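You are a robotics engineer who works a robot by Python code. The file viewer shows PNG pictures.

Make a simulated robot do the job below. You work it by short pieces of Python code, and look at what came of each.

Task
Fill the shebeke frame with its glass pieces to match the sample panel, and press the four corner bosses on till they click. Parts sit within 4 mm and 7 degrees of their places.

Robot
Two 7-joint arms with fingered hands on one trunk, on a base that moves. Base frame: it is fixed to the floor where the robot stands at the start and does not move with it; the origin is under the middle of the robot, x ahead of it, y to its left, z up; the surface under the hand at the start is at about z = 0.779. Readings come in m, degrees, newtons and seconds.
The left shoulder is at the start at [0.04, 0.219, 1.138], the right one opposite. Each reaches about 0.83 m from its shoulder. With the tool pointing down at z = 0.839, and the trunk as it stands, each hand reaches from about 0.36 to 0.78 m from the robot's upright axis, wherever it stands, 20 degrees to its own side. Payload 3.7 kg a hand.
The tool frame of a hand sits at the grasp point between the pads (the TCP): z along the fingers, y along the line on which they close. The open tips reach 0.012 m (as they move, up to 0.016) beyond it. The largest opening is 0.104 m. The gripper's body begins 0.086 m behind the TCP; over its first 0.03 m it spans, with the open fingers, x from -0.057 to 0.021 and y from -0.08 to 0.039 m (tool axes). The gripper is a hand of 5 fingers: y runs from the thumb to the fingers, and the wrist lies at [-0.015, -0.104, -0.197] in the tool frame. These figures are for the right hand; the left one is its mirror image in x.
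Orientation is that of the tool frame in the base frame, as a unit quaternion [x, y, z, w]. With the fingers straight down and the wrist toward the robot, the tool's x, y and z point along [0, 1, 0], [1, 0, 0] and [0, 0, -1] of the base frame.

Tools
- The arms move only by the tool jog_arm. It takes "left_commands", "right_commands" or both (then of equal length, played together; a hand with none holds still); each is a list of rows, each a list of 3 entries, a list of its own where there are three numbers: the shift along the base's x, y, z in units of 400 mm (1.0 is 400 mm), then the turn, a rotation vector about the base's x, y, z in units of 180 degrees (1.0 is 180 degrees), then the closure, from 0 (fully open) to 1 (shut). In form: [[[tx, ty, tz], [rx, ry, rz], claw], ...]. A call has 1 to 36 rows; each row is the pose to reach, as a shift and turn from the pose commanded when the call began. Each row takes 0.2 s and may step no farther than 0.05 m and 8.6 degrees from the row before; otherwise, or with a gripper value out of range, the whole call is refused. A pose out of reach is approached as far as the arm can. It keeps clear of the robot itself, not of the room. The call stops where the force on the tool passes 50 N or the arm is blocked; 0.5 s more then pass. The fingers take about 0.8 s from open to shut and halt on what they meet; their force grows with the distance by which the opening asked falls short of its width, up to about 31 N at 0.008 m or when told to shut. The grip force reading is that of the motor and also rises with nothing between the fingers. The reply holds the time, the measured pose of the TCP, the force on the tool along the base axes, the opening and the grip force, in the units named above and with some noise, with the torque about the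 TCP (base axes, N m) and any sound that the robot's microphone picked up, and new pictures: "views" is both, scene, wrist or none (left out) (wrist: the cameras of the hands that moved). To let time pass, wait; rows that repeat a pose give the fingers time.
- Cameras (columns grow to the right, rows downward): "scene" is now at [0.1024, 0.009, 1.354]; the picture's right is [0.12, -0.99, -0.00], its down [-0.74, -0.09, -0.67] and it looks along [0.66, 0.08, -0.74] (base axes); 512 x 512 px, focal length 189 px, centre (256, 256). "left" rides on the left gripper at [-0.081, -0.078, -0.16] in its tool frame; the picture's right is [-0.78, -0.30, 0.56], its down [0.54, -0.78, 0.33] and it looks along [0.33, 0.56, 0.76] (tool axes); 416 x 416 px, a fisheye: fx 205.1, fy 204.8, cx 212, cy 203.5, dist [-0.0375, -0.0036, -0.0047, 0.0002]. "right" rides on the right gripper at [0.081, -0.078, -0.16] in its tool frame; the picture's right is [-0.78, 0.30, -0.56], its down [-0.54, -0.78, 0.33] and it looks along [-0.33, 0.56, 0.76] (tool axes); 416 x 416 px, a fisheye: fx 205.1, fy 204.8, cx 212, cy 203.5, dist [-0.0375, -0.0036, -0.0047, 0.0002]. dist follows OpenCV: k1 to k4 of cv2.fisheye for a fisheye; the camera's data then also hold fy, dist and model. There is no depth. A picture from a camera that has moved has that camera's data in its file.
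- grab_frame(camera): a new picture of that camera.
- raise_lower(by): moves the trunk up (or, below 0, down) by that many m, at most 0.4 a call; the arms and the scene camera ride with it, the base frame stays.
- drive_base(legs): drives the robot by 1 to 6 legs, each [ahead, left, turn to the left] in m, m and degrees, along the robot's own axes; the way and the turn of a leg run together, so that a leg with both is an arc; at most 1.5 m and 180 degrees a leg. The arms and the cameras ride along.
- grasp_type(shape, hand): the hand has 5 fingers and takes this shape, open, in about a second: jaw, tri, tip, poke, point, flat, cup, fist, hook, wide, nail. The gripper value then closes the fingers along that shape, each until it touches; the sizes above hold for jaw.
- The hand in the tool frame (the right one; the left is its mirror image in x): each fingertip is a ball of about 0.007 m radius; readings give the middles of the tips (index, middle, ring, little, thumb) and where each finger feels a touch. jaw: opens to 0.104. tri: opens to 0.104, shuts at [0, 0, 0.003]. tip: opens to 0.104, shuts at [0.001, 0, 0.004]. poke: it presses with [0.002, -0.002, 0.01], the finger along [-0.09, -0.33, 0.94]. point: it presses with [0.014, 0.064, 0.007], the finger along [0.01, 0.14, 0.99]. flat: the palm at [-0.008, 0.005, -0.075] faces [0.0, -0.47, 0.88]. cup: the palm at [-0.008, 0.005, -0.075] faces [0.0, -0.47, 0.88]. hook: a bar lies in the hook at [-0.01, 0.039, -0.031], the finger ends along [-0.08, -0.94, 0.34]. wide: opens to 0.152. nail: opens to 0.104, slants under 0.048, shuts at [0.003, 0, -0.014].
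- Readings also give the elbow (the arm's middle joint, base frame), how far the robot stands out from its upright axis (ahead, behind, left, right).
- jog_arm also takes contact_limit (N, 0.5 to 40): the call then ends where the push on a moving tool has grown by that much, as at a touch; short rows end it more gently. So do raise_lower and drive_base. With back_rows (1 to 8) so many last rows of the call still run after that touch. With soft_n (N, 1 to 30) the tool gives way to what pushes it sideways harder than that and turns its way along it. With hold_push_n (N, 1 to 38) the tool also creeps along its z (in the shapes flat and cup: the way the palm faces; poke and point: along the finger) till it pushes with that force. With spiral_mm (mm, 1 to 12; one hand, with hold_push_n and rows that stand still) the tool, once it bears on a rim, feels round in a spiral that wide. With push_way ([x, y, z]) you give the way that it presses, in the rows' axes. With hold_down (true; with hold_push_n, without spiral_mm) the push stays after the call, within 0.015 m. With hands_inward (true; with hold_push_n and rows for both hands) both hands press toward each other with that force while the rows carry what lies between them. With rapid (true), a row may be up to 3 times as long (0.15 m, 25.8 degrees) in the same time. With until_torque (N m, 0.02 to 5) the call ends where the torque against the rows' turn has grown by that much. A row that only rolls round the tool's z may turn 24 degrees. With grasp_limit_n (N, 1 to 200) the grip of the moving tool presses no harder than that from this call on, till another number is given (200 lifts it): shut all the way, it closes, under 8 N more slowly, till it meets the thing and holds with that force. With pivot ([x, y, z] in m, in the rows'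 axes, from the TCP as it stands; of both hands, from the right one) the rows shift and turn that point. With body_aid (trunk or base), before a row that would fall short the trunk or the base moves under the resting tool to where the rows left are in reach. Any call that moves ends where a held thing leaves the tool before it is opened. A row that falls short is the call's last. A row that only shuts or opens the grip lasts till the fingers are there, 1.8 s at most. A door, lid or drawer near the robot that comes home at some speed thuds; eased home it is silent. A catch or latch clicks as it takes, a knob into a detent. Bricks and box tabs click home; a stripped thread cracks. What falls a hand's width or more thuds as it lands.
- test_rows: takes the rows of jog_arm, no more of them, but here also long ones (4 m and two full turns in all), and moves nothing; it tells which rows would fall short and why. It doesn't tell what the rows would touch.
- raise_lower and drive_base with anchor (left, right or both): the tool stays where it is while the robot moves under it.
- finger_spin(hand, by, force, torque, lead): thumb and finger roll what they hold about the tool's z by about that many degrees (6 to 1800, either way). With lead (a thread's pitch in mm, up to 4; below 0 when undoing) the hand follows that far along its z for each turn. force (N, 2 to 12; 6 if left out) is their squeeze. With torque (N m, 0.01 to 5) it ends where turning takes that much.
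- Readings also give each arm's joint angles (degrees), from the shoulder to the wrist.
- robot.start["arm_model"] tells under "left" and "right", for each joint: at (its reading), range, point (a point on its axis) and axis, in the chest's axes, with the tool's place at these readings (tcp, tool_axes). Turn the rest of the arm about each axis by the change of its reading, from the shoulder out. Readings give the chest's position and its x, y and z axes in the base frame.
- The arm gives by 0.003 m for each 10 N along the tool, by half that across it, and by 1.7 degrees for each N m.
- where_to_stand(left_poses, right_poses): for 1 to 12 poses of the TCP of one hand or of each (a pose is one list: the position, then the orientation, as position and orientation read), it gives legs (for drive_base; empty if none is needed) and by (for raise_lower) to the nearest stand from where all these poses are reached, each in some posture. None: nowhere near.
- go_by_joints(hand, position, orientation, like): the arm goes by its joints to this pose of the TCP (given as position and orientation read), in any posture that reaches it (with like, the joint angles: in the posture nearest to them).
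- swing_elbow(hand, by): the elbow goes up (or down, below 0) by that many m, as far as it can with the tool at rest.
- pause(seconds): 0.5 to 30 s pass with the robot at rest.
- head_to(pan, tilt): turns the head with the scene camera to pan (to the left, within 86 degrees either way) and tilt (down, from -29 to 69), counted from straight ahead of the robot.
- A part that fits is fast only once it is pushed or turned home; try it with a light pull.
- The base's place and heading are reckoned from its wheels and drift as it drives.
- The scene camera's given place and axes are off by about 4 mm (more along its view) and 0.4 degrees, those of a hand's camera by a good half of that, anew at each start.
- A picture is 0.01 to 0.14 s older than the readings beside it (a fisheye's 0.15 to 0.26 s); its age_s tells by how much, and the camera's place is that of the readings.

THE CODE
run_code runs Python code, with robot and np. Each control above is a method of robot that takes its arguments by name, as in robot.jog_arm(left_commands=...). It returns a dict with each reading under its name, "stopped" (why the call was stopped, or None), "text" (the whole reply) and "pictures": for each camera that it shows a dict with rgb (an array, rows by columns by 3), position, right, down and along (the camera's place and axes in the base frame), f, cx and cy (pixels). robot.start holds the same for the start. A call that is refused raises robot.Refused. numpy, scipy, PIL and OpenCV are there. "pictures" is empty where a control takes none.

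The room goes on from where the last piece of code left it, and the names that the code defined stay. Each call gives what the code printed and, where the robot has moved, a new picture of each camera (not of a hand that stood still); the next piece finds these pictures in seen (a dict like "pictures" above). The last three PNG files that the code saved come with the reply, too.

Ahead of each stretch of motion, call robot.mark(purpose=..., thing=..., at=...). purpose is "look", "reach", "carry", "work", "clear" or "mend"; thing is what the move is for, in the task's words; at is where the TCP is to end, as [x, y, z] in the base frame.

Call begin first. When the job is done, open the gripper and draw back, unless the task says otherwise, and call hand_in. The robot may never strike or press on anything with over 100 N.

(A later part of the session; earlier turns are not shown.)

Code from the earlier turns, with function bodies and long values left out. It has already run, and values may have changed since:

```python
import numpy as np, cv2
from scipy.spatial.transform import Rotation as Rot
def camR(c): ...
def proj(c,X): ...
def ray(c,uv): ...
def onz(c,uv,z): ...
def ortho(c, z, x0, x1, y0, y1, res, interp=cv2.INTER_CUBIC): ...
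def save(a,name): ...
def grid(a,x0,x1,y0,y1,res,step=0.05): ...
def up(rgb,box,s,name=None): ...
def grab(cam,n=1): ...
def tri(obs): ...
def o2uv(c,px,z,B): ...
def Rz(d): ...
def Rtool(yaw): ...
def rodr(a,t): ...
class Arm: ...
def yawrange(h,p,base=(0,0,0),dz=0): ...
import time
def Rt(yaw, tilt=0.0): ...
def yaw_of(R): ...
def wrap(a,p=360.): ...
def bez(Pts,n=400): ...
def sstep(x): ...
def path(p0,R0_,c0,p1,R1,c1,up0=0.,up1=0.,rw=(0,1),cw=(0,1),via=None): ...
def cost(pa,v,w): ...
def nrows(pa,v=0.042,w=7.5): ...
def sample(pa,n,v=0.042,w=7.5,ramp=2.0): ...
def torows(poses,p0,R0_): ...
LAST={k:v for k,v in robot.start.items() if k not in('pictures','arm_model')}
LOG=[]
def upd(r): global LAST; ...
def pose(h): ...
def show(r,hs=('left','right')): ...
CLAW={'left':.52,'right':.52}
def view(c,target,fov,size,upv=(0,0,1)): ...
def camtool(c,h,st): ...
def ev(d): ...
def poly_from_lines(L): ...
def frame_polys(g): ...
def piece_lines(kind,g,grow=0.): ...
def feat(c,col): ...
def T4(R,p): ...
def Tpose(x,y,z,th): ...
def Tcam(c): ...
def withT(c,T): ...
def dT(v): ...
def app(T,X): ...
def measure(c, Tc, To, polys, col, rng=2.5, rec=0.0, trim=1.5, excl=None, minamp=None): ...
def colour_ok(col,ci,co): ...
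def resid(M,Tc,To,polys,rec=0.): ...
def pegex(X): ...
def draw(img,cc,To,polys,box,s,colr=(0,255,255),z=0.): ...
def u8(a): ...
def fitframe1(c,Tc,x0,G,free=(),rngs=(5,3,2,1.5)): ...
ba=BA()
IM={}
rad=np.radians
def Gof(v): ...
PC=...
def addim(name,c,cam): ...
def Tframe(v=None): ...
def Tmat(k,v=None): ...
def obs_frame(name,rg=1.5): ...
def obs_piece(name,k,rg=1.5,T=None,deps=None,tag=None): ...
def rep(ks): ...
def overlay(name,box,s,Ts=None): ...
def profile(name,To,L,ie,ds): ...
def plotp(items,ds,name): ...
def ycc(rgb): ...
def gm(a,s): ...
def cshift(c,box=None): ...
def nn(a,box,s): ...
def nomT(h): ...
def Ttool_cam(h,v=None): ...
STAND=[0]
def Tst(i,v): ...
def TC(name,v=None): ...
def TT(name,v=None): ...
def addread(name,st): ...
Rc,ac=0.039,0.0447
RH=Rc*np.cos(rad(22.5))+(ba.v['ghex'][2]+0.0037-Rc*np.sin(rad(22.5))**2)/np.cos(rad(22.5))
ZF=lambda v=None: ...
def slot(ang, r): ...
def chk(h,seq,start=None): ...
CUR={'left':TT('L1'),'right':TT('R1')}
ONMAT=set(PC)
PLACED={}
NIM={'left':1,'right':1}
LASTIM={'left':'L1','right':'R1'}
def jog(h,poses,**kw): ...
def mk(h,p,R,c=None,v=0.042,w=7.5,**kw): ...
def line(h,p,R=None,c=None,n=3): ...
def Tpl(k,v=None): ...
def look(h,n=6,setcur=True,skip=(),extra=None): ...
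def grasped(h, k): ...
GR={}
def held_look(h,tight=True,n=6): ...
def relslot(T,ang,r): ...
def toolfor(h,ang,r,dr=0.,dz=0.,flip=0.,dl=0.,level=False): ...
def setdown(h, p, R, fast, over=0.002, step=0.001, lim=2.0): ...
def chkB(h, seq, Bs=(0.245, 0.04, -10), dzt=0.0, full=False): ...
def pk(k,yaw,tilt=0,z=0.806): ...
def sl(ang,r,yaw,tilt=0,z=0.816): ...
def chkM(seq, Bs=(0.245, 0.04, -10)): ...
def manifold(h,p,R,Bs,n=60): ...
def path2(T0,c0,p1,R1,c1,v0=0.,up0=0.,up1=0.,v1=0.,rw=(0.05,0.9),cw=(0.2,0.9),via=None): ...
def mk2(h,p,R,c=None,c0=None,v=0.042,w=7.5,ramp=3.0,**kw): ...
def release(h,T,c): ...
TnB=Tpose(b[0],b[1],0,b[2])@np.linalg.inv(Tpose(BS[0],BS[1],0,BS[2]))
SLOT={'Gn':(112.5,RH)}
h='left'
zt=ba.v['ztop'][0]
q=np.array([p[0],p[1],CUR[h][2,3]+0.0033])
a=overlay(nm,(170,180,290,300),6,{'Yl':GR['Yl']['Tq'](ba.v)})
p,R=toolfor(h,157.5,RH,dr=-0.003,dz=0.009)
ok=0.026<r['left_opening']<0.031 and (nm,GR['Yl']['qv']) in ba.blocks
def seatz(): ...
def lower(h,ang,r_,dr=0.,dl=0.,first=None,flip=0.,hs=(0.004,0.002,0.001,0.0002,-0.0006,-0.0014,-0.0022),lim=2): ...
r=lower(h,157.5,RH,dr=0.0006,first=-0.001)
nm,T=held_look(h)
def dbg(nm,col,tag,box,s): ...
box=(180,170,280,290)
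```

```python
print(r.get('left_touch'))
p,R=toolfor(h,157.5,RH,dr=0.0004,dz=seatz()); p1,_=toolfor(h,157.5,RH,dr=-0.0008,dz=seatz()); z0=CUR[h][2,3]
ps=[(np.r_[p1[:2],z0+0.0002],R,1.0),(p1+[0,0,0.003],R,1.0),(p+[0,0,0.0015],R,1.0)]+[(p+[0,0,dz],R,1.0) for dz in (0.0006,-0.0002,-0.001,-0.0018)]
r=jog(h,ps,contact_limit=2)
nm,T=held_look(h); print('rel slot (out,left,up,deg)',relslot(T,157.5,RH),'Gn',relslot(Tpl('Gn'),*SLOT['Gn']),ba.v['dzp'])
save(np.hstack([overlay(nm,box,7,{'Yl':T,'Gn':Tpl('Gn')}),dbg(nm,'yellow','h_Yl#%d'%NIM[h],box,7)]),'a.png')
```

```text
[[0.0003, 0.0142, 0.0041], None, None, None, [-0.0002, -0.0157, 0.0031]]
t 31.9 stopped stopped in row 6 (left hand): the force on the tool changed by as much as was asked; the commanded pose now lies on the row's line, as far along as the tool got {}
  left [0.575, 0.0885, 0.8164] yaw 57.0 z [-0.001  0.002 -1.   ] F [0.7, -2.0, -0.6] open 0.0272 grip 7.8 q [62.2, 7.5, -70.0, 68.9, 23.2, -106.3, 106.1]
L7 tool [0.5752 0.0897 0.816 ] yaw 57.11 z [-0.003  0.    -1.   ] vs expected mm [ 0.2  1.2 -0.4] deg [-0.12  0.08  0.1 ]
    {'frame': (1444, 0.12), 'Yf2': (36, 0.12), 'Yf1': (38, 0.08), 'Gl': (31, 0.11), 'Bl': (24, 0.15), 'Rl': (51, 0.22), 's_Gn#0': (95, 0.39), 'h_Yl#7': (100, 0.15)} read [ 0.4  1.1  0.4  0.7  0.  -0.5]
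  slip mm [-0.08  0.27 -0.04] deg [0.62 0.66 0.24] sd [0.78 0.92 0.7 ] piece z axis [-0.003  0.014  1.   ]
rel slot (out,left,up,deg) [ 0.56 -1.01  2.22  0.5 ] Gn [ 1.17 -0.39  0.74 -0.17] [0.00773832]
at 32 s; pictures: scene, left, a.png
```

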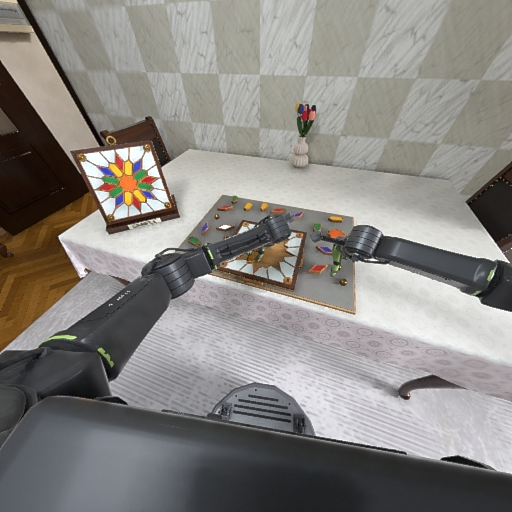

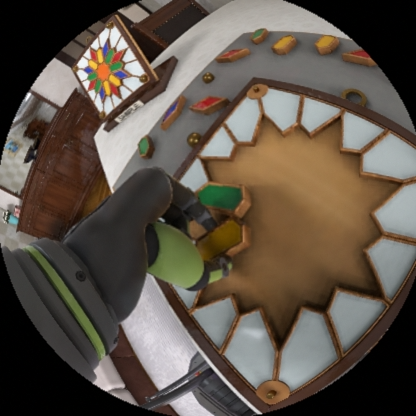

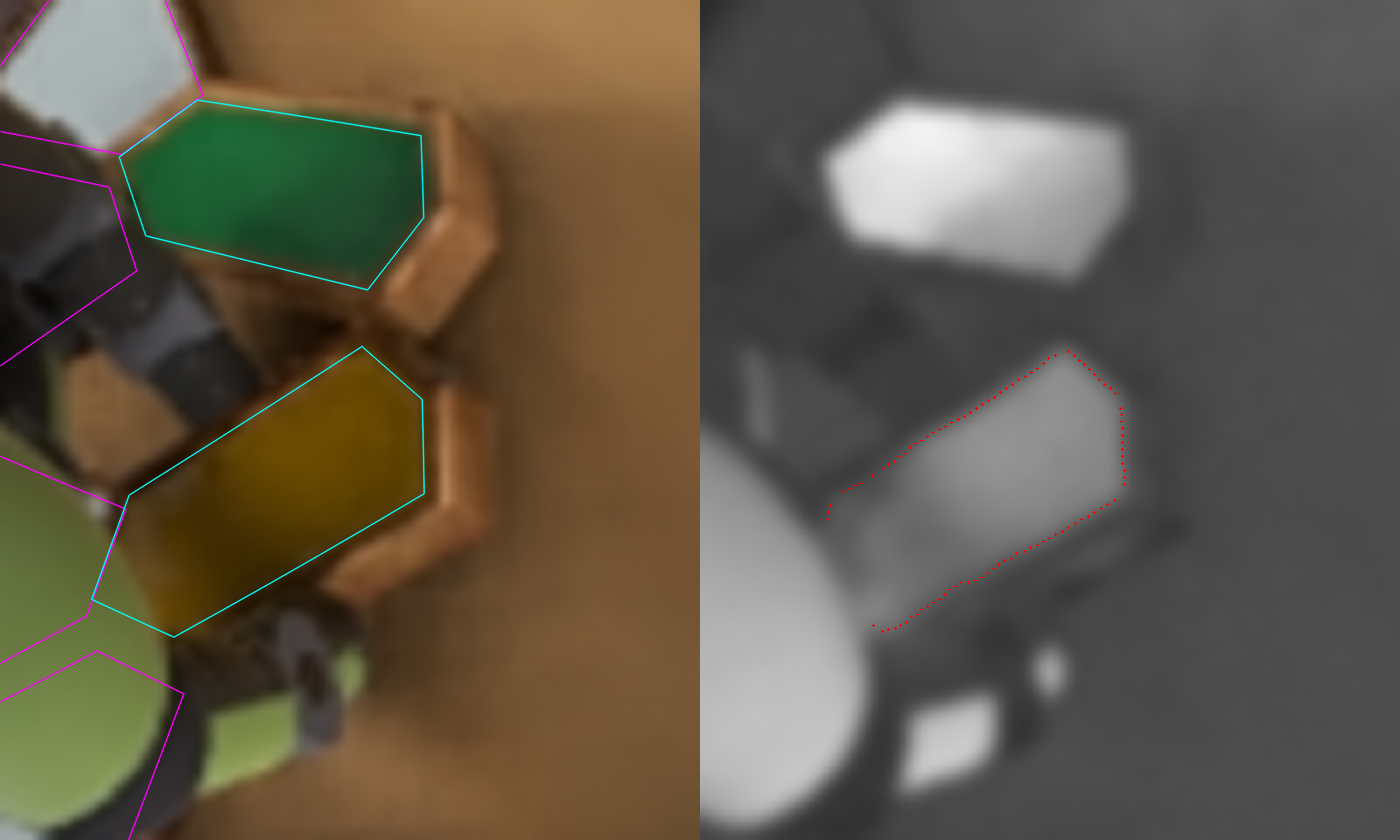

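```python
def moved(k,names):
    # piece k has shifted: give it a fresh pose for these pictures
    old=PLACED[k]; n=sum(1 for x in ba.v if x.startswith('s_'+k+'#')); pv='s_%s#%d'%(k,n); ba.var(pv,ba.v[old],[.004,.004,8]); PLACED[k]=pv
    for nm in names: ba.blocks.pop((nm,old),None)
    for rg in (3,1.5):
        for nm in names: obs_piece(nm,k,rg,T=lambda v,pv=pv:Tpose(v[pv][0],v[pv][1],v['frame'][2]+v['dzp'][0],v[pv][2]),deps=[pv,'frame','dzp'],tag=pv)
        if any((nm,pv) in ba.blocks for nm in names): ba.solve([pv],it=3)
for nm_ in ('L5','L6','L7'):
    moved('Gn',[nm_]); print(nm_,relslot(Tpl('Gn'),*SLOT['Gn']),np.median(np.abs(ba.blocks[(nm_,PLACED['Gn'])]['f'](ba.v))))
print('touch',r.get('left_touch'),r['left_ft_torque'])
r2=upd(robot.pause(seconds=0.5)); show(r2,('left',)); print(r2['left_ft_torque'],[k for k in r2 if 'mean' in k])
for L_ in LOG[-5:]: print(L_['time'],L_['left_position'],L_['left_joint angles'],L_['chest position'],L_['robot x, y, heading'],L_['left_ft_force'])
for nm_ in ('L5','L6','L7'): print(nm_,(IM[nm_]['T0']@np.linalg.inv(nomT('left')))[:3,3].round(4),TT(nm_)[:3,3].round(4),(ba.v['c_'+nm_][:3]*1e3).round(1),np.degrees(ba.v['c_'+nm_][3:]).round(2))
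print(ba.v['he_left'],ba.v['he_right'])
```

```text
L5 [ 1.19 -0.34  0.74 -0.19] 0.07733240943814898
L6 [ 1.37 -0.48  0.74  0.24] 0.09987173374648405
L7 [ 1.03 -1.11  0.74  2.14] 0.08409928281785783
touch [[0.0004, 0.0132, 0.0043], None, None, None, [-0.0002, -0.0156, 0.0031]] [-0.02, -0.01, 0.01]
t 32.4 stopped None {}
  left [0.5754, 0.0888, 0.816] yaw 57.0 z [-0.001  0.002 -1.   ] F [0.3, -2.3, -0.4] open 0.0272 grip 7.1 q [62.2, 7.5, -70.0, 68.8, 23.2, -106.1, 106.0]
[-0.02, 0.0, 0.01] ['left_mean force', 'right_mean force']
25.5 [0.5747, 0.3732, 0.8057] [55.1, 55.4, -65.8, 86.6, 40.2, -61.0, 58.6] [0.002, 0.0006, 1.1492] [-0.0012, 0.0022, 0.0] [0.3, -0.6, 0.8]
28.9 [0.5782, 0.086, 0.8223] [62.9, 7.2, -70.1, 68.8, 23.6, -106.4, 105.9] [0.0032, -0.0013, 1.1483] [-0.0012, 0.0022, 0.0] [0.5, 0.1, -0.5]
30.1 [0.5749, 0.0886, 0.8203] [62.5, 7.5, -69.9, 69.4, 23.4, -107.0, 106.5] [0.0032, -0.0015, 1.1482] [-0.0012, 0.0022, 0.0] [0.2, -0.8, -0.7]
31.9 [0.575, 0.0885, 0.8164] [62.2, 7.5, -70.0, 68.9, 23.2, -106.3, 106.1] [0.0033, -0.0016, 1.1482] [-0.0012, 0.0022, 0.0] [0.7, -2.0, -0.6]
32.4 [0.5754, 0.0888, 0.816] [62.2, 7.5, -70.0, 68.8, 23.2, -106.1, 106.0] [0.0031, -0.0018, 1.1483] [-0.0012, 0.0022, 0.0] [0.3, -2.3, -0.4]
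L5 [0.5771 0.0866 0.8198] [0.5775 0.0858 0.8211] [-0.  -0.7 -1.4] [-0.08  0.   -0.1 ]
L6 [0.5744 0.089  0.8179] [0.5743 0.0895 0.8199] [-1.5 -0.8 -1.2] [-0.   -0.01 -0.05]
L7 [0.5756 0.0891 0.8147] [0.5752 0.0897 0.816 ] [-1.2 -0.6 -0.6] [-0.09 -0.05 -0.1 ]
[-0.00050788  0.00042489  0.00137996 -0.00184808  0.00499599  0.00129771] [ 0.00243706 -0.0017004   0.0012787  -0.00039042  0.00152922 -0.0010078 ]
at 32 s; pictures: scene
```

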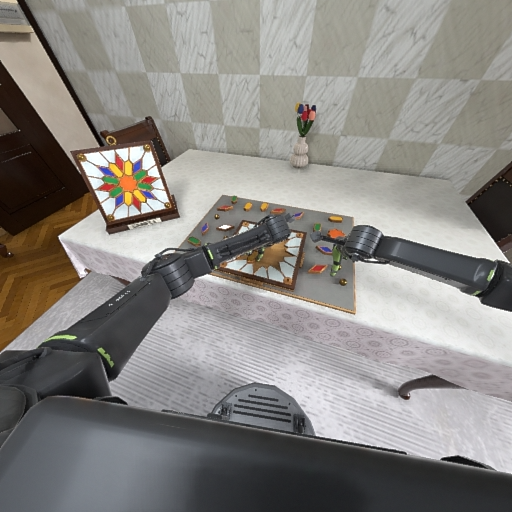

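```python
def orthoF(nm,z,u0,u1,v0,v1,res,ang=0.):
    # picture in the frame's axes (turned by ang): up = +u, left = +v
    c=withT(IM[nm],np.linalg.inv(Tframe()@Tpose(0,0,0,ang))@TC(nm)); return ortho(c,z,u0,u1,v0,v1,res)
def cellpolys():
    out=[]
    for k in range(8):
        a=45*k; T0=Rc*ev(a); T1=Rc*ev(a+45); e=ev(a+22.5)
        out.append(np.array([T0,T0+ac*e,e*(Rc*np.cos(rad(22.5))+ac+Rc*np.sin(rad(22.5))),T1+ac*e,T1,e*Rc*np.sqrt(2-np.sqrt(2))]))
        out.append(np.array([T0,T0+ac*ev(a-22.5),T0+ac*(e+ev(a-22.5)),T0+ac*e]))
    return out
def orthoO(nm,z,box,res,ang=0.,gain=1.3,cells=True,Ts=None):
    im=u8(orthoF(nm,z,*box,res,ang)*gain); Rm=Rz(-ang)[:2,:2]
    def pl(V,col):
        V=V@Rm.T; u=np.c_[(box[3]-V[:,1])/res-.5,(box[1]-V[:,0])/res-.5]; cv2.polylines(im,[np.round(u*16).astype(np.int32)],True,col,1,cv2.LINE_AA,4)
    if cells:
        for V in cellpolys(): pl(V,(0,255,255))
    for k,T in (Ts or {}).items():
        V=poly_from_lines(piece_lines(PC[k][0],Gof(ba.v),0.0032)); pl(app(np.linalg.inv(Tframe())@T,np.c_[V,np.zeros(len(V))])[:,:2],(255,255,255))
    return im
bx=(-0.085,0.0,-0.005,0.1)
save(np.hstack([orthoO(nm_,ba.v['dzp'][0],bx,0.0002,gain=1.6) for nm_ in ('L5','L6','L7')]),'a.png')
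save(np.hstack([u8(up(IM[nm_]['rgb'],(190,180,265,265),7)*1.8) for nm_ in ('L5','L6','L7')]),'b.png')
```

```text
at 32 s; pictures: a.png, b.png
```

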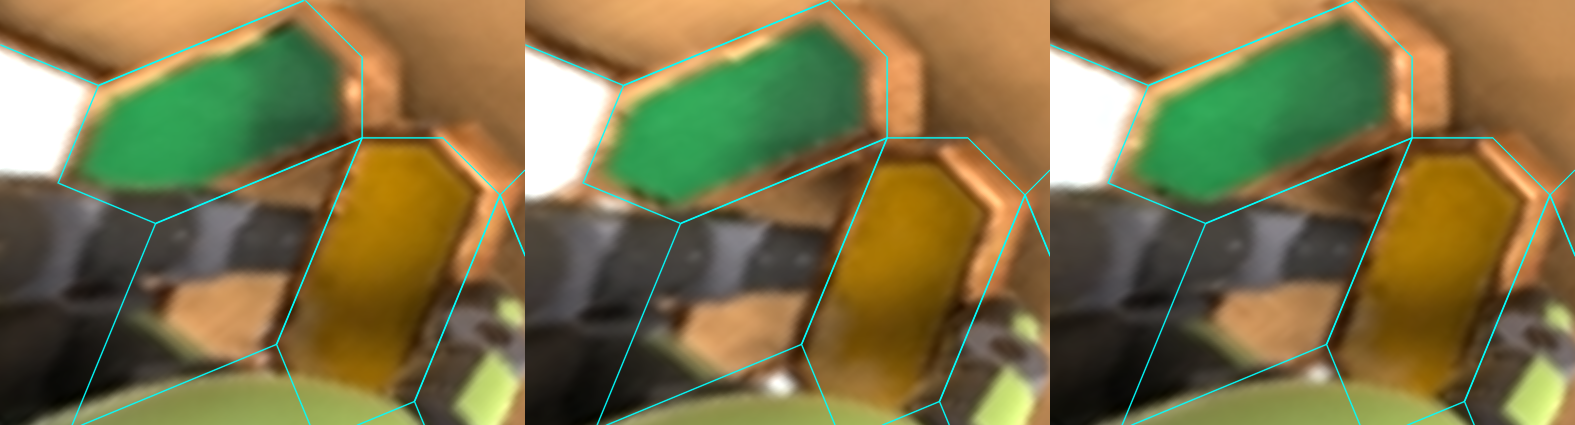

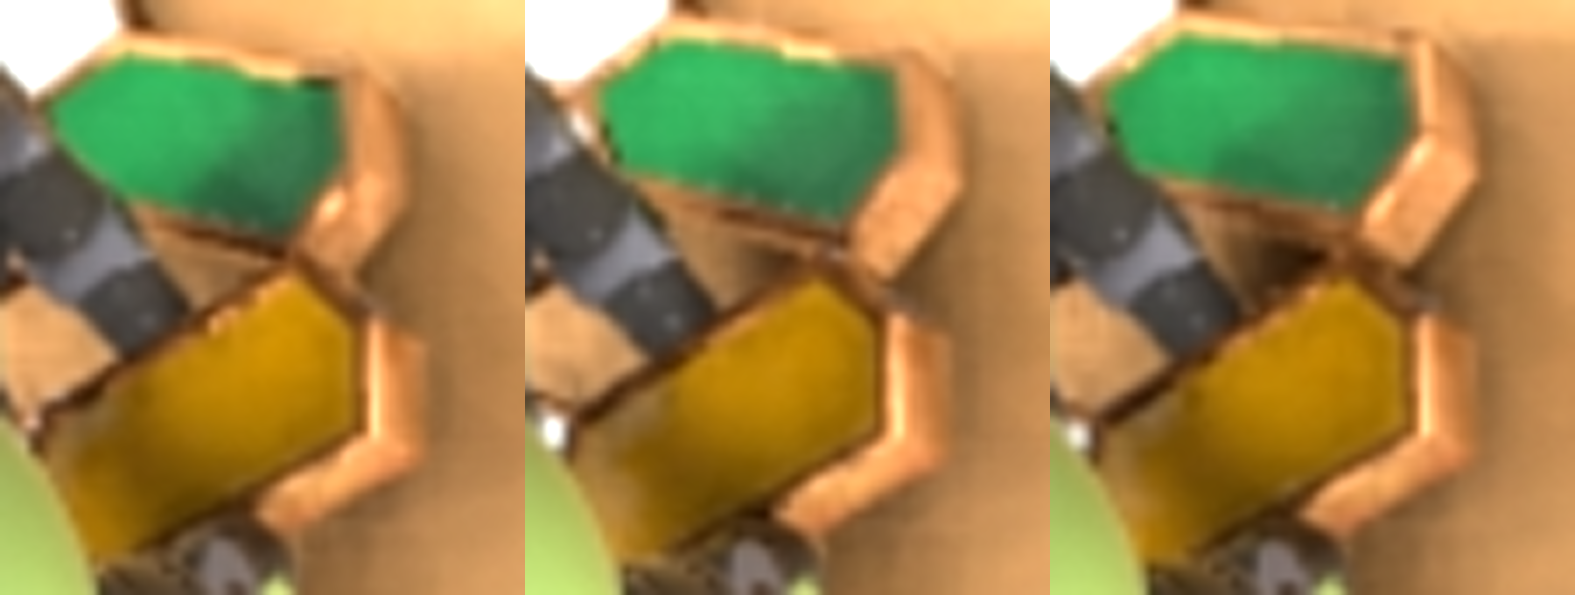

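```python
MOV=[]
_jog=jog
def jog(h,poses,**kw):
    T0=CUR[h].copy(); r=_jog(h,poses,**kw)
    MOV.append(dict(h=h,im=LASTIM[h],T0=T0,poses=poses,stopped=r['stopped'],t=r['time'],r={k:v for k,v in r.items() if k!='pictures'})); return r
p,R=toolfor(h,157.5,RH,dr=0.0003,dl=0.0002,dz=seatz()); z0=CUR[h][2,3]; print((p-CUR[h][:3,3])*1e3)
ps=[(np.r_[p[:2],z0-dz],R,1.0) for dz in (0,0.0008,0.0016,0.0024,0.0032)]
r=jog(h,ps,contact_limit=2.5)
nm,T=held_look(h); print('rel slot (out,left,up,deg)',relslot(T,157.5,RH),'Gn',relslot(Tpl('Gn'),*SLOT['Gn']),ba.v['dzp'])
print((TT(nm)[:3,3]-TT('L7')[:3,3])*1e3)
save(np.hstack([overlay(nm,box,7,{'Yl':T,'Gn':Tpl('Gn')}),dbg(nm,'yellow','h_Yl#%d'%NIM[h],box,7)]),'a.png')
```

```text
[-0.42278021 -1.14677006 -1.47910376]
t 33.9 stopped stopped in row 5 (left hand): the force on the tool changed by as much as was asked; the commanded pose now lies on the row's line, as far along as the tool got {}
  left [0.5745, 0.088, 0.8149] yaw 56.5 z [-0.003  0.003 -1.   ] F [1.1, 0.5, 1.6] open 0.0275 grip 7.9 q [62.1, 7.5, -70.0, 69.1, 23.0, -106.1, 105.8]
L8 tool [0.5747 0.089  0.8149] yaw 56.62 z [-0.004  0.001 -1.   ] vs expected mm [0.2 1.  0. ] deg [-0.12  0.04  0.08]
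    {'frame': (1465, 0.12), 'Yf2': (36, 0.08), 'Yf1': (38, 0.07), 'Gl': (32, 0.08), 'Bl': (22, 0.11), 'Rl': (53, 0.18), 's_Gn#3': (105, 0.09), 'h_Yl#8': (94, 0.1)} read [ 0.4  1.  -0.   0.6 -0.1 -0.4]
  slip mm [-0.08 -0.03  0.01] deg [0.51 0.13 0.69] sd [0.77 1.   0.72] piece z axis [0.005 0.007 1.   ]
rel slot (out,left,up,deg) [ 0.66 -0.69  1.18  0.48] Gn [ 0.97 -1.14  0.74  2.01] [0.0077411]
[-0.40664218 -0.47539578 -1.03359208]
at 34 s; pictures: scene, a.png
```

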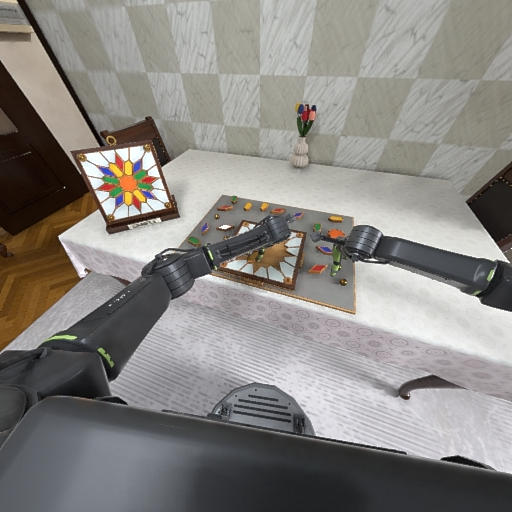

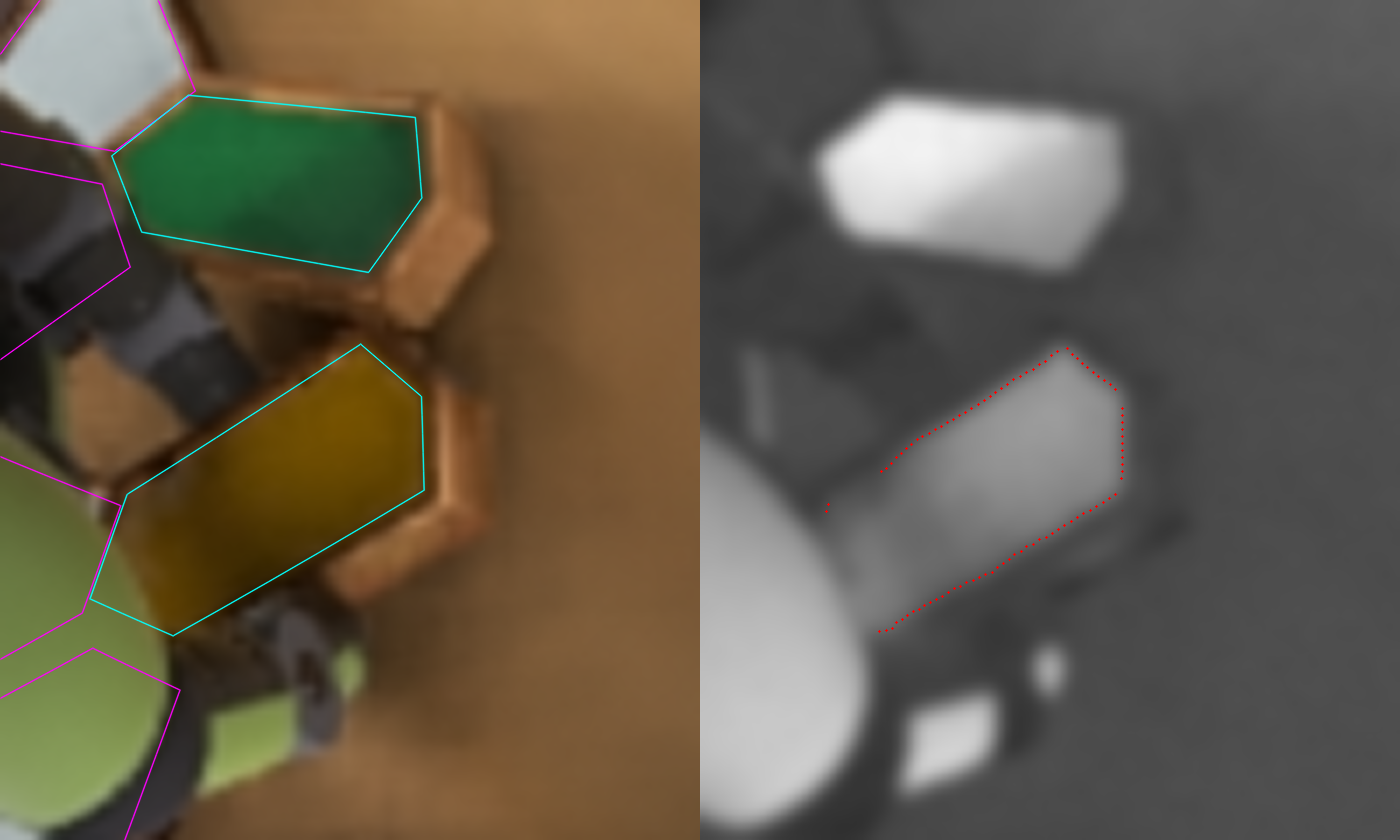

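```python
SLOT['Yl']=(157.5,RH)
p,R=toolfor(h,157.5,RH,dr=0.0006,dl=0.0003); p[2]=CUR[h][2,3]+0.0003
ps=[(p,R,1.0),(p,R,0.66)]; release(h,T,0.66)
pg=ba.v['p_Gl']; Tg=TnB@T4(Rt(pg[2]+90),np.r_[pg[:2],0.855]); print(Tg[:3,3],yaw_of(Tg[:3,:3]))
robot.mark(purpose='clear',thing='yellow glass piece',at=[float(x) for x in Tg[:3,3]])
r=jog(h,ps); nm=look(h); print('Yl',relslot(Tpl('Yl'),*SLOT['Yl']),'Gn',relslot(Tpl('Gn'),*SLOT['Gn']),ba.v['dzp'])
def test(h,poses):
    T=CUR[h]; S=Rz(ba.v['st_%d'%STAND[0]][2]).T
    rows=[[[float(x) for x in S@(p-T[:3,3])/0.4],[float(x) for x in S@Rot.from_matrix(R@T[:3,:3].T).as_rotvec()/np.pi],float(np.clip(c,0,1))] for p,R,c in poses]
    return robot.test_rows(**{h+'_commands':rows})['text'].split('\n')[0]
ps=mk2(h,Tg[:3,3],Tg[:3,:3],0.56,v0=0.02,up0=0.04); tx=test(h,ps); print(len(ps),tx)
if tx.startswith('every'):
    r=jog(h,ps)
    robot.mark(purpose='reach',thing='far glass pieces (drive nearer to the table)',at=[float(pg[0]),float(pg[1]),0.855])
    r=upd(robot.drive_base(legs=[[0.242,0.055,-10]])); show(r); print(r['robot x, y, heading'],r['text'][-300:])
```

```text
[0.3364491  0.37630617 0.855     ] -16.686615776203567
t 35.3 stopped None {}
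  left [0.5733, 0.0873, 0.8143] yaw 56.0 z [ 0.006  0.005 -1.   ] F [0.3, 0.0, 0.5] open 0.0356 grip 0.1 q [61.9, 7.7, -70.3, 69.7, 22.7, -106.0, 105.9]
L9 tool [0.5741 0.0878 0.8146] yaw 56.10 z [ 0.004  0.003 -1.   ] vs expected mm [-0.2 -0.4 -0.6] deg [ 0.13 -0.43 -0.04]
    {'frame': (1458, 0.12), 'Yf2': (36, 0.1), 'Yf1': (35, 0.08), 'Gl': (29, 0.1), 'Bl': (22, 0.1), 'Rl': (52, 0.24), 's_Gn#3': (97, 0.08), 's_Yl#0': (101, 0.11)} read [-0.4  0.8 -0.3  0.6  0.3 -0.3]
Yl [ 0.86  0.03  0.75 -0.55] Gn [ 0.96 -1.17  0.75  1.96] [0.00774672]
15 every row is in reach
t 38.9 stopped None {}
  left [0.3368, 0.376, 0.8583] yaw -16.8 z [-0.004 -0.001 -1.   ] F [-0.3, 0.4, -1.5] open 0.0444 grip 0.1 q [49.4, 103.0, -76.3, 129.2, 63.7, -29.3, 24.3]
t 41.4 stopped None {}
  left [0.6466, 0.3469, 0.8553] yaw -26.7 z [-0.008  0.002 -1.   ] F [-0.4, 0.4, 0.1] open 0.0444 grip 0.1 q [49.3, 102.7, -76.6, 129.0, 63.4, -29.1, 24.4]
  right [0.7559, -0.2464, 0.853] yaw -20.6 z [ 0.002 -0.006 -1.   ] F [-0.4, 0.1, 0.0] open 0.0771 grip 0.1 q [76.9, 44.1, -90.8, 102.7, -138.1, 72.3, -101.5]
[0.2488, 0.0337, -10.0] , 1.0854]
trunk travel left (down, up): [-0.378, 0.093]
robot x, y, heading: [0.2488, 0.0337, -10.0]
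stands out: [0.605, 0.358, 0.599, 0.489]
chest position: [0.2521, 0.0355, 1.1489]
chest axes: [[0.9852, -0.1713, -0.0012], [0.1713, 0.9852, -0.001], [0.0013, 0.0007, 1.0]]
head pan, tilt: [7.1, 48.0]
at 41 s; pictures: scene, right, left
```

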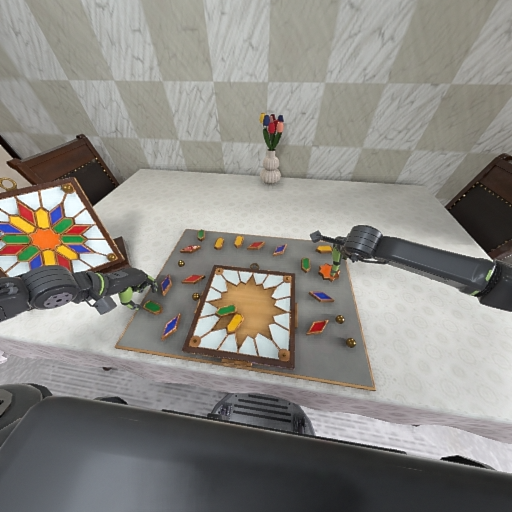

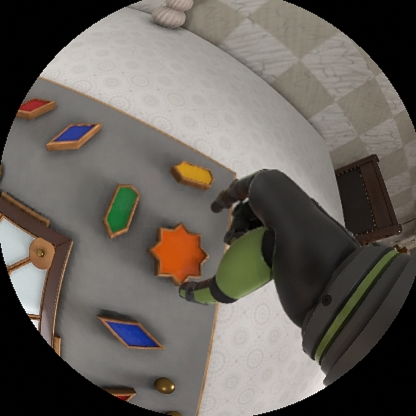

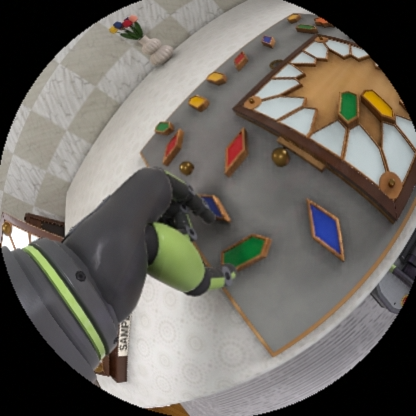

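```python
CI={'white':0,'green':1,'yellow':2,'red':3,'blue':4,'orange':5}
for nm in IM:
    b=ba.v['b_'+nm]; ba.var('b_'+nm,[b[0]]+[b[1]]*5,0.2,np.zeros(6))
def addim(name,c,cam):
    c['cam']=cam; IM[name]=c; c['T0']=Tcam(c); ba.var('c_'+name,np.zeros(6),[.001]*3+[rad(.12)]*3); ba.var('b_'+name,np.zeros(6),0.2)
def stdep(name): return ['st_%d'%IM[name]['st']] if IM[name].get('st',0) else []
def obs_frame(name,rg=1.5):
    M=measure(IM[name],TC(name),Tframe(),frame_polys(Gof(ba.v)),'white',rg,rec=ba.v['recf'][0],excl=pegex)
    if len(M)<30: ba.blocks.pop((name,'frame'),None); return len(M)
    ba.blocks[(name,'frame')]=dict(M=M,sig=0.6,deps=['c_'+name,'b_'+name,'he_'+IM[name]['cam'],'frame','gf','recf']+stdep(name),f=lambda v:resid(M,TC(name,v),Tframe(v),frame_polys(Gof(v)),v['recf'][0])-v['b_'+name][0])
    return len(M)
def obs_piece(name,k,rg=1.5,T=None,deps=None,tag=None):
    kind,col,_=PC[k]; T=T or (lambda v:Tmat(k,v)); deps=deps or ['p_'+k,'ztop']; tag=tag or k
    M=measure(IM[name],TC(name),T(ba.v),[piece_lines(kind,Gof(ba.v))],col,rg,rec=ba.v['rec'][0],trim=1.2)
    if len(M)<12 or len(set(M[:,1]))<3: ba.blocks.pop((name,tag),None); return len(M)
    ba.blocks[(name,tag)]=dict(M=M,sig=0.6,T=T,k=k,deps=list(dict.fromkeys(['c_'+name,'b_'+name,'he_'+IM[name]['cam'],'g'+kind,'rec']+deps+stdep(name))),f=lambda v:resid(M,TC(name,v),T(v),[piece_lines(kind,Gof(v))],v['rec'][0])-v['b_'+name][CI[col]])
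    return len(M)
def Tpv(pv): return lambda v:Tpose(v[pv][0],v[pv][1],v['frame'][2]+v['dzp'][0],v[pv][2])
def med(key): return float(np.median(np.abs(ba.blocks[key]['f'](ba.v))))
def look(h,n=6,setcur=True,skip=(),extra=None,rgs=(3.5,2,1.5),quiet=False):
    NIM[h]+=1; nm=h[0].upper()+str(NIM[h]); c=grab(h,n); c['st']=STAND[0]; addim(nm,c,h); addread(nm,LAST); LASTIM[h]=nm; c['t']=LAST['time']
    def near(T,dm):
        Tc=TC(nm); d=T[:3,3]-Tc[:3,3]; return np.linalg.norm(d)<dm and d@Tc[:3,2]/np.linalg.norm(d)>0.5
    for rg in rgs:
        obs_frame(nm,rg)
        for k in ONMAT:
            if k not in skip and near(Tmat(k),0.42): obs_piece(nm,k,rg)
        ba.solve(['c_'+nm]+stdep(nm),it=3,keys=lambda k:IM[k[0]].get('st',0)==STAND[0] and (STAND[0] or k[0]==nm))
    for k in list(PLACED):
        if k in skip or not near(Tpl(k),0.33): continue
        old=PLACED[k]; seen_=any(key[1]==old for key in ba.blocks)
        ba.var('tmp',ba.v[old],[.004,.004,8])
        for rg in (3,1.5):
            obs_piece(nm,k,rg,T=Tpv('tmp'),deps=['tmp','frame','dzp'],tag='tmp')
            if (nm,'tmp') in ba.blocks: ba.solve(['tmp'],it=3,cov=True,keys=lambda key:key==(nm,'tmp'))
        if (nm,'tmp') not in ba.blocks: continue
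        M=ba.blocks.pop((nm,'tmp'))['M']; d=ba.v['tmp']-ba.v[old]; sd=ba.sd['tmp']
        if len(M)<35 or max(sd[:2])>0.0006: continue
        pv=old
        if seen_ and np.any(np.abs(d)>np.array([.0004,.0004,0.7])+2*sd):
            pv='s_%s#%d'%(k,sum(1 for x in ba.v if x.startswith('s_'+k+'#'))); ba.var(pv,ba.v['tmp'],[.004,.004,8]); PLACED[k]=pv; print('   %s shifted by'%k,(d*[1e3,1e3,1]).round(2),'n',len(M))
        elif not seen_: ba.v[pv][:]=ba.v['tmp']
        obs_piece(nm,k,1.5,T=Tpv(pv),deps=[pv,'frame','dzp'],tag=pv)
    if extra: extra(nm)
    ba.solve(it=2,cov=True)
    T=TT(nm); D=T[:3,3]-CUR[h][:3,3]
    print(nm,'tool',T[:3,3].round(4),'yaw %.2f'%yaw_of(T[:3,:3]),'z',T[:3,2].round(3),'vs expected mm',(D*1e3).round(1),'deg',np.degrees(Rot.from_matrix(T[:3,:3]@CUR[h][:3,:3].T).as_rotvec()).round(2))
    if not quiet: print('   ',{k[1]:(len(b['M']),round(med(k),2)) for k,b in ba.blocks.items() if k[0]==nm and 'M' in b},'read',ba.blocks[(nm,'read')]['f'](ba.v).round(1))
    if setcur: CUR[h]=T
    return nm
def status(): print('placed',{k:relslot(Tpl(k),*SLOT[k])[[0,1,3]].tolist() for k in PLACED},'dzp',ba.v['dzp'].round(4))
STAND[0]=1; ba.var('st_1',[0,0,0],[.01,.01,1.])
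for h in ('left','right'): CUR[h]=T4(pose(h)[1],pose(h)[0])
t=time.time()
nl=look('left',rgs=(7,5,3,2,1.5)); print(ba.v['st_1']); nr=look('right',rgs=(4,3,2,1.5)); print(ba.v['st_1'],time.time()-t); status()
save(overlay(nl,(130,10,416,310),3),'a.png'); save(overlay(nr,(0,80,280,416),3),'b.png')
```

```text
L10 tool [0.6464 0.3478 0.8595] yaw -26.68 z [-0.004  0.001 -1.   ] vs expected mm [-0.2  0.9  4.2] deg [-0.08 -0.26 -0.02]
    {'frame': (805, 0.11), 'Rfl': (43, 0.24), 'Gl': (90, 0.07), 'Bn': (117, 0.14), 'Bl': (33, 0.33), 'Rl': (67, 0.19), 's_Gn#3': (66, 0.14), 's_Yl#0': (72, 0.08)} read [ 1.3  0.8 -4.3 -1.3  0.2  0. ]
[-0.00169352  0.00011181 -0.01586096]
R10 tool [ 0.7551 -0.2464  0.8587] yaw -20.80 z [-0.    -0.005 -1.   ] vs expected mm [-0.8 -0.   5.7] deg [ 0.09  0.13 -0.18]
    {'frame': (110, 0.11), 'Gr': (106, 0.08), 'Br': (113, 0.09), 'Yr': (77, 0.06), 'star': (154, 0.14), 'Bf': (79, 0.09)} read [ 0.   0.6 -5.7  0.7  0.2  0.7]
[-0.00117312  0.00022866 -0.03531298] 20.943047046661377
placed {'Gn': [0.76, -1.12, 1.96], 'Yl': [0.8, 0.15, -0.51]} dzp [0.008]
at 41 s; pictures: a.png, b.png
```

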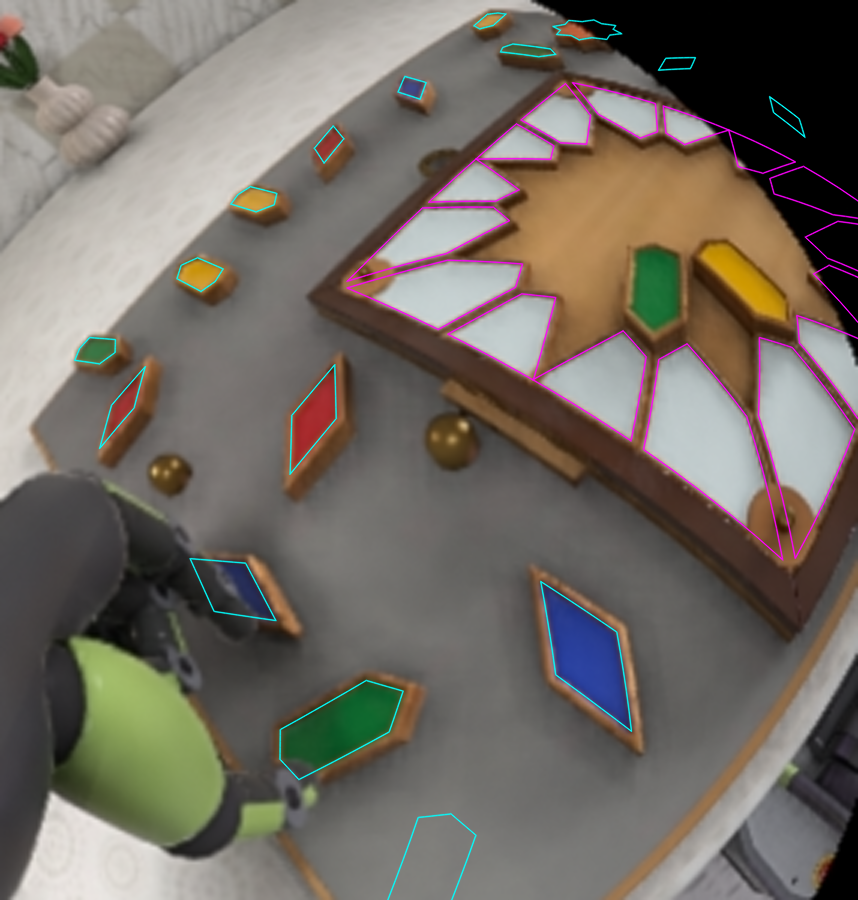

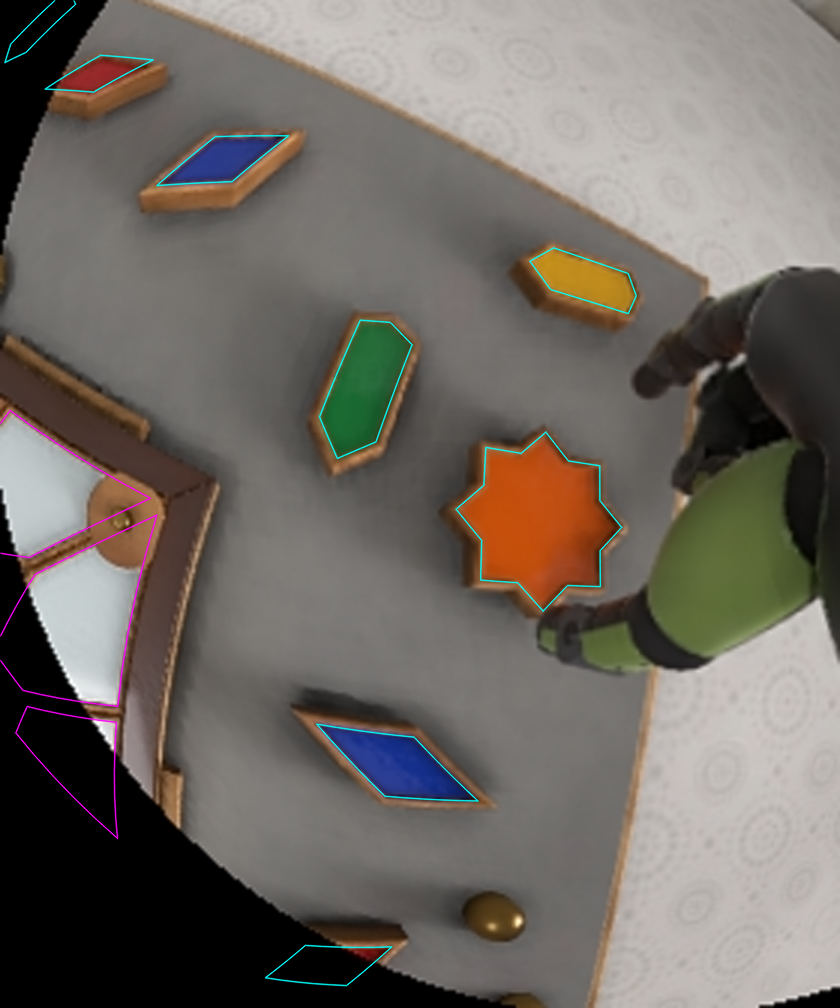

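```python
def Tst(i,v):
    s=v['st_%d'%i]
    if i==0: return np.eye(4)
    T=T4(Rot.from_rotvec(np.radians([s[4],s[5],s[2]])).as_matrix(),[0.6+s[0],s[1],0.8+s[3]]); return T@Tpose(-0.6,0,-0.8,0)
ba.var('st_1',[-0.001,0,0,0.005,0,0],[.01,.01,1.,.01,.5,.5],np.zeros(6))
def rowsfor(h,poses):
    T=CUR[h]; S=Tst(STAND[0],ba.v)[:3,:3].T
    return [[[float(x) for x in S@(p-T[:3,3])/0.4],[float(x) for x in S@Rot.from_matrix(R@T[:3,:3].T).as_rotvec()/np.pi],float(np.clip(c,0,1))] for p,R,c in poses]
def test(h,poses): return robot.test_rows(**{h+'_commands':rowsfor(h,poses)})['text'].split('\n')[0]
def jog(h,poses,**kw):
    T0=CUR[h].copy(); rows=rowsfor(h,poses); r=upd(robot.jog_arm(**{h+'_commands':rows},**kw)); CLAW[h]=poses[-1][2]
    if r['stopped'] is None: CUR[h]=T4(poses[-1][1],poses[-1][0])
    else: CUR[h]=Tst(STAND[0],ba.v)@T4(pose(h)[1],pose(h)[0])
    MOV.append(dict(h=h,im=LASTIM[h],T0=T0,poses=poses,rows=rows,stopped=r['stopped'],t=r['time'],r={k:v for k,v in r.items() if k!='pictures'}))
    show(r,(h,)); return r
def reobs(nm,rg=1.5):
    obs_frame(nm,rg)
    for key,b in list(ba.blocks.items()):
        if key[0]==nm and 'T' in b: obs_piece(nm,b['k'],rg,T=b['T'],deps=b['deps'],tag=key[1])
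ba.solve(it=3); reobs(nl); reobs(nr); ba.solve(it=2,cov=True)
rep(['st_1','frame','ztop','dzp','he_left','he_right','gf','ghex','grho','gstar','rec','recf'])
for nm in (nl,nr): print(nm,(ba.v['c_'+nm][:3]*1e3).round(1),np.degrees(ba.v['c_'+nm][3:]).round(2),ba.blocks[(nm,'read')]['f'](ba.v).round(1),{k[1]:round(med(k),2) for k,b in ba.blocks.items() if k[0]==nm and 'M' in b})
CUR['left']=TT(nl);CUR['right']=TT(nr); status()
for k in sorted(ONMAT): print(k,ba.v['p_'+k].round(4))
def chkW(h,seq): return test(h,[(np.array(p,float),R,.6) for p,R in seq])[:300]
print('Gl',chkW('left',[pk('Gl',-26.6),sl(-67.5,RH,11.8,z=.86),sl(-67.5,RH,11.8)]))
print('Yr',chkW('right',[pk('Yr',0.7),sl(22.5,RH,-78.2,z=.86),sl(22.5,RH,-78.2)]))
```

```text
st_1 [-0.0007  0.0001 -0.0216  0.0058 -0.0554 -0.2935] [0.0007 0.0007 0.0695 0.0006 0.0778 0.0939]
frame [  0.627    0.053    0.8078 -10.685 ] [0.0005 0.0005 0.0011 0.0578]
ztop [0.8061] [0.0011]
dzp [0.008] [0.0001]
he_left [-0.0005  0.0001  0.0015 -0.002   0.0056  0.0017] [0.0007 0.0006 0.0009 0.0008 0.0007 0.0009]
he_right [ 0.0026 -0.0018  0.0015 -0.0009  0.0018 -0.0005] [0.0007 0.0006 0.0009 0.0008 0.0007 0.0009]
gf [0.0509 0.0725 0.003  0.1332] [0.0001 0.0001 0.     0.0001]
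ghex [0.0113 0.0216 0.0247] [0.     0.0001 0.    ]
grho [0.0123] [0.]
gstar [0.0253] [0.0001]
rec [0.0013] [0.0001]
recf [0.0014] [0.0001]
L10 [ 1.5 -0.3 -0.9] [-0.02  0.01 -0.01] [ 1.   0.3  0.6  0.   0.1 -0. ] {'frame': 0.1, 'Rfl': 0.17, 'Gl': 0.1, 'Bn': 0.15, 'Bl': 0.21, 'Rl': 0.18, 's_Gn#3': 0.14, 's_Yl#0': 0.07}
R10 [-0.2 -0.5 -0.2] [0.01 0.02 0.1 ] [-0.   0.3 -0.4  1.3 -0.1  0.7] {'frame': 0.11, 'Gr': 0.1, 'Br': 0.09, 'Yr': 0.07, 'star': 0.1, 'Bf': 0.09}
placed {'Gn': [0.76, -1.11, 1.97], 'Yl': [0.82, 0.16, -0.5]} dzp [0.008]
Bf [  0.8722  -0.0844 -48.7224]
Bl [0.7277 0.3307 1.2051]
Bn [  0.5777   0.2749 -25.4406]
Br [ 0.6549 -0.192  64.4679]
Gf [  0.9801   0.2485 186.4398]
Gl [   0.6427    0.3497 -116.7504]
Gr [  0.7931  -0.1707 168.6421]
Rf [  0.9023   0.0092 -62.0081]
Rfl [  0.8947   0.279  -78.8612]
Rl [  0.7447   0.2399 -74.4742]
Rr [  0.5555  -0.1529 -63.29  ]
Yf1 [  0.9214   0.165  -11.5461]
Yf2 [  0.9305   0.0827 166.7063]
Yr [ 0.8675 -0.2632 90.6835]
star [ 0.7536 -0.2467  1.201 ]
Gl every row is in reach
Yr every row is in reach
at 41 s; pictures: scene
```

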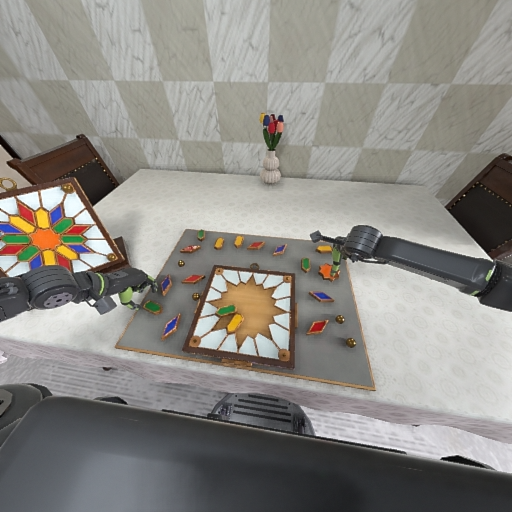

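```python
RH=0.0609; RR=0.0812; Rc=0.0393; ac=0.0454
ZF=lambda v=None:(v or ba.v)['frame'][2]+(v or ba.v)['dzp'][0]
def seatz(): return 0.
def gpose(k,yaw,tilt=0.,gz=0.0045,off=(0,0)):
    p=ba.v['p_'+k]; R=Rt(yaw,tilt); pc=np.r_[p[:2]+Rz(p[2])[:2,:2]@np.array(off),ba.v['ztop'][0]-gz]
    return pc-R@np.array([0,-0.001,0.0035]),R
def pick(h,k,yaw,tilt=0.,gz=0.0045,copen=0.58,f=8,off=(0,0),thing='glass piece',**kw):
    p,R=gpose(k,yaw,tilt,gz,off)
    robot.mark(purpose='reach',thing=thing,at=[float(x) for x in p])
    d=CUR[h][2,3]-p[2]; ps=mk2(h,p,R,copen,v=0.022,ramp=2,v1=min(0.016,d*.5),cw=(0,0.9),**kw)
    r=jog(h,ps+[(p,R,1.0)],grasp_limit_n=f); print('  touch',r.get(h+'_touch'))
    nm=grasped(h,k); return r,nm
def carry(h,ang,r_,dr=-0.0025,dz=0.017,flip=0.,thing='glass piece',up0=0.045,up1=0.025,dl=0.,**kw):
    p,R=toolfor(h,ang,r_,dr=dr,dz=dz,flip=flip,dl=dl)
    ps=mk2(h,p+[0,0,0.006],R,v0=0.015,up0=up0,up1=up1,v1=0.004,**kw)+[(p+[0,0,0.002],R,1.0),(p,R,1.0)]
    tx=test(h,ps)
    if not tx.startswith('every'): print(tx); return None,None
    robot.mark(purpose='carry',thing=thing,at=[float(x) for x in p]); jog(h,ps)
    nm,T=held_look(h); print('REL (out,left,up,deg)',relslot(T,ang,r_)); return nm,T
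h='left'; r,nm=pick(h,'Gl',ba.v['p_Gl'][2]+90,thing='green glass piece')
SLOT['Gl']=(-67.5,RH)
if 0.025<r[h+'_opening']<0.031:
    nm,T=carry(h,*SLOT['Gl'],dz=0.011,thing='green glass piece'); status()
    save(overlay(nm,(120,100,380,360),4,{'Gl':T}),'a.png')
```

```text
t 44.1 stopped None {}
  left [0.6447, 0.3473, 0.8033] yaw -26.7 z [-0.006  0.001 -1.   ] F [1.8, -1.3, 2.2] open 0.0243 grip 8.0 q [47.3, 97.9, -84.4, 125.0, 46.7, -23.3, 35.9]
  touch [[-0.0014, 0.0158, 0.007], None, None, None, [0.0, -0.0158, 0.003]]
L11 tool [0.6416 0.3484 0.8035] yaw -26.70 z [-0.003 -0.    -1.   ] vs expected mm [-2.  -0.8 -1.6] deg [-0.03  0.19  0.05]
    {'frame': (719, 0.09), 'Bn': (152, 0.1), 'Rfl': (42, 0.23), 'Rl': (74, 0.2), 's_Gn#3': (63, 0.14), 'q_Gl#0': (92, 0.12)} read [ 0.2 -2.   3.3  0.5  0.2  0.2]
  moved by pinch [-0.96  0.25 -0.97] in tool mm [ 1.3 -0.4 -2.7] sd [0.49 0.49 0.38]
at 44 s; pictures: scene, left
```

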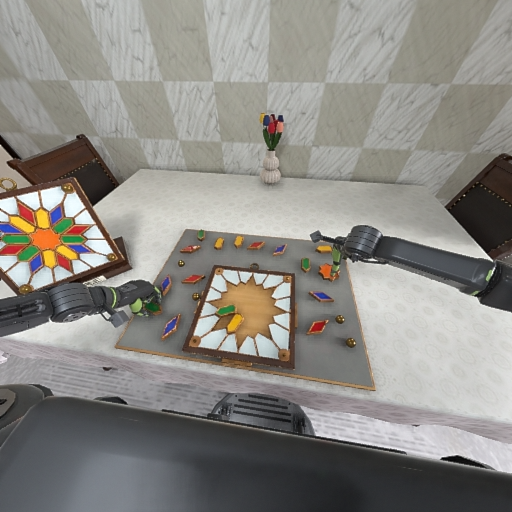

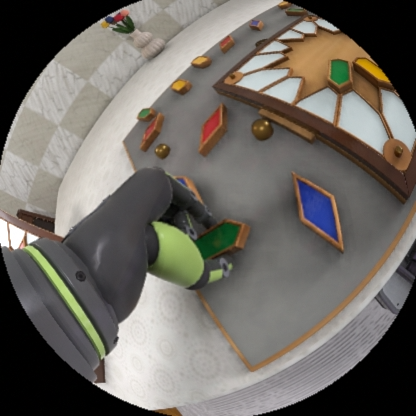

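```python
print(r['left_fingertips'],r['chest position'],r['chest axes'],r['robot x, y, heading'],r['left_elbow'])
print(nm,(ba.v['c_'+nm][:3]*1e3).round(1),np.degrees(ba.v['c_'+nm][3:]).round(2)); rep(['st_1'])
print((IM[nm]['T0']@np.linalg.inv(nomT('left')))[:3,3].round(4),(IM['L10']['T0']@np.linalg.inv(nomT('left')))[:3,3].round(4))
print(np.array(MOV[-1]['rows'][-1][0])*0.4)
save(overlay(nm,(170,180,290,300),8,{'Gl':GR['Gl']['Tq'](ba.v)})*1.4,'a.png')
```

```text
[[-0.0006, 0.0188, 0.0044], [0.0082, -0.0029, -0.0495], [0.0251, -0.0075, -0.0572], [0.0353, -0.0078, -0.0623], [-0.0001, -0.0207, 0.0028]] [0.252, 0.0353, 1.149] [[0.9852, -0.1713, -0.0011], [0.1713, 0.9852, -0.0007], [0.0012, 0.0005, 1.0]] [0.2488, 0.0337, -10.0] [0.362, 0.5563, 1.1586]
L11 [2.3 0.6 1.9] [-0.17  0.14  0.1 ]
st_1 [-0.0014  0.      0.0003  0.0043 -0.1705 -0.1934] [0.0006 0.0006 0.059  0.0005 0.0641 0.0746]
[0.6441 0.3489 0.8033] [0.6487 0.3488 0.8548]
[-0.00311942  0.00150216 -0.05534017]
at 44 s; pictures: a.png
```

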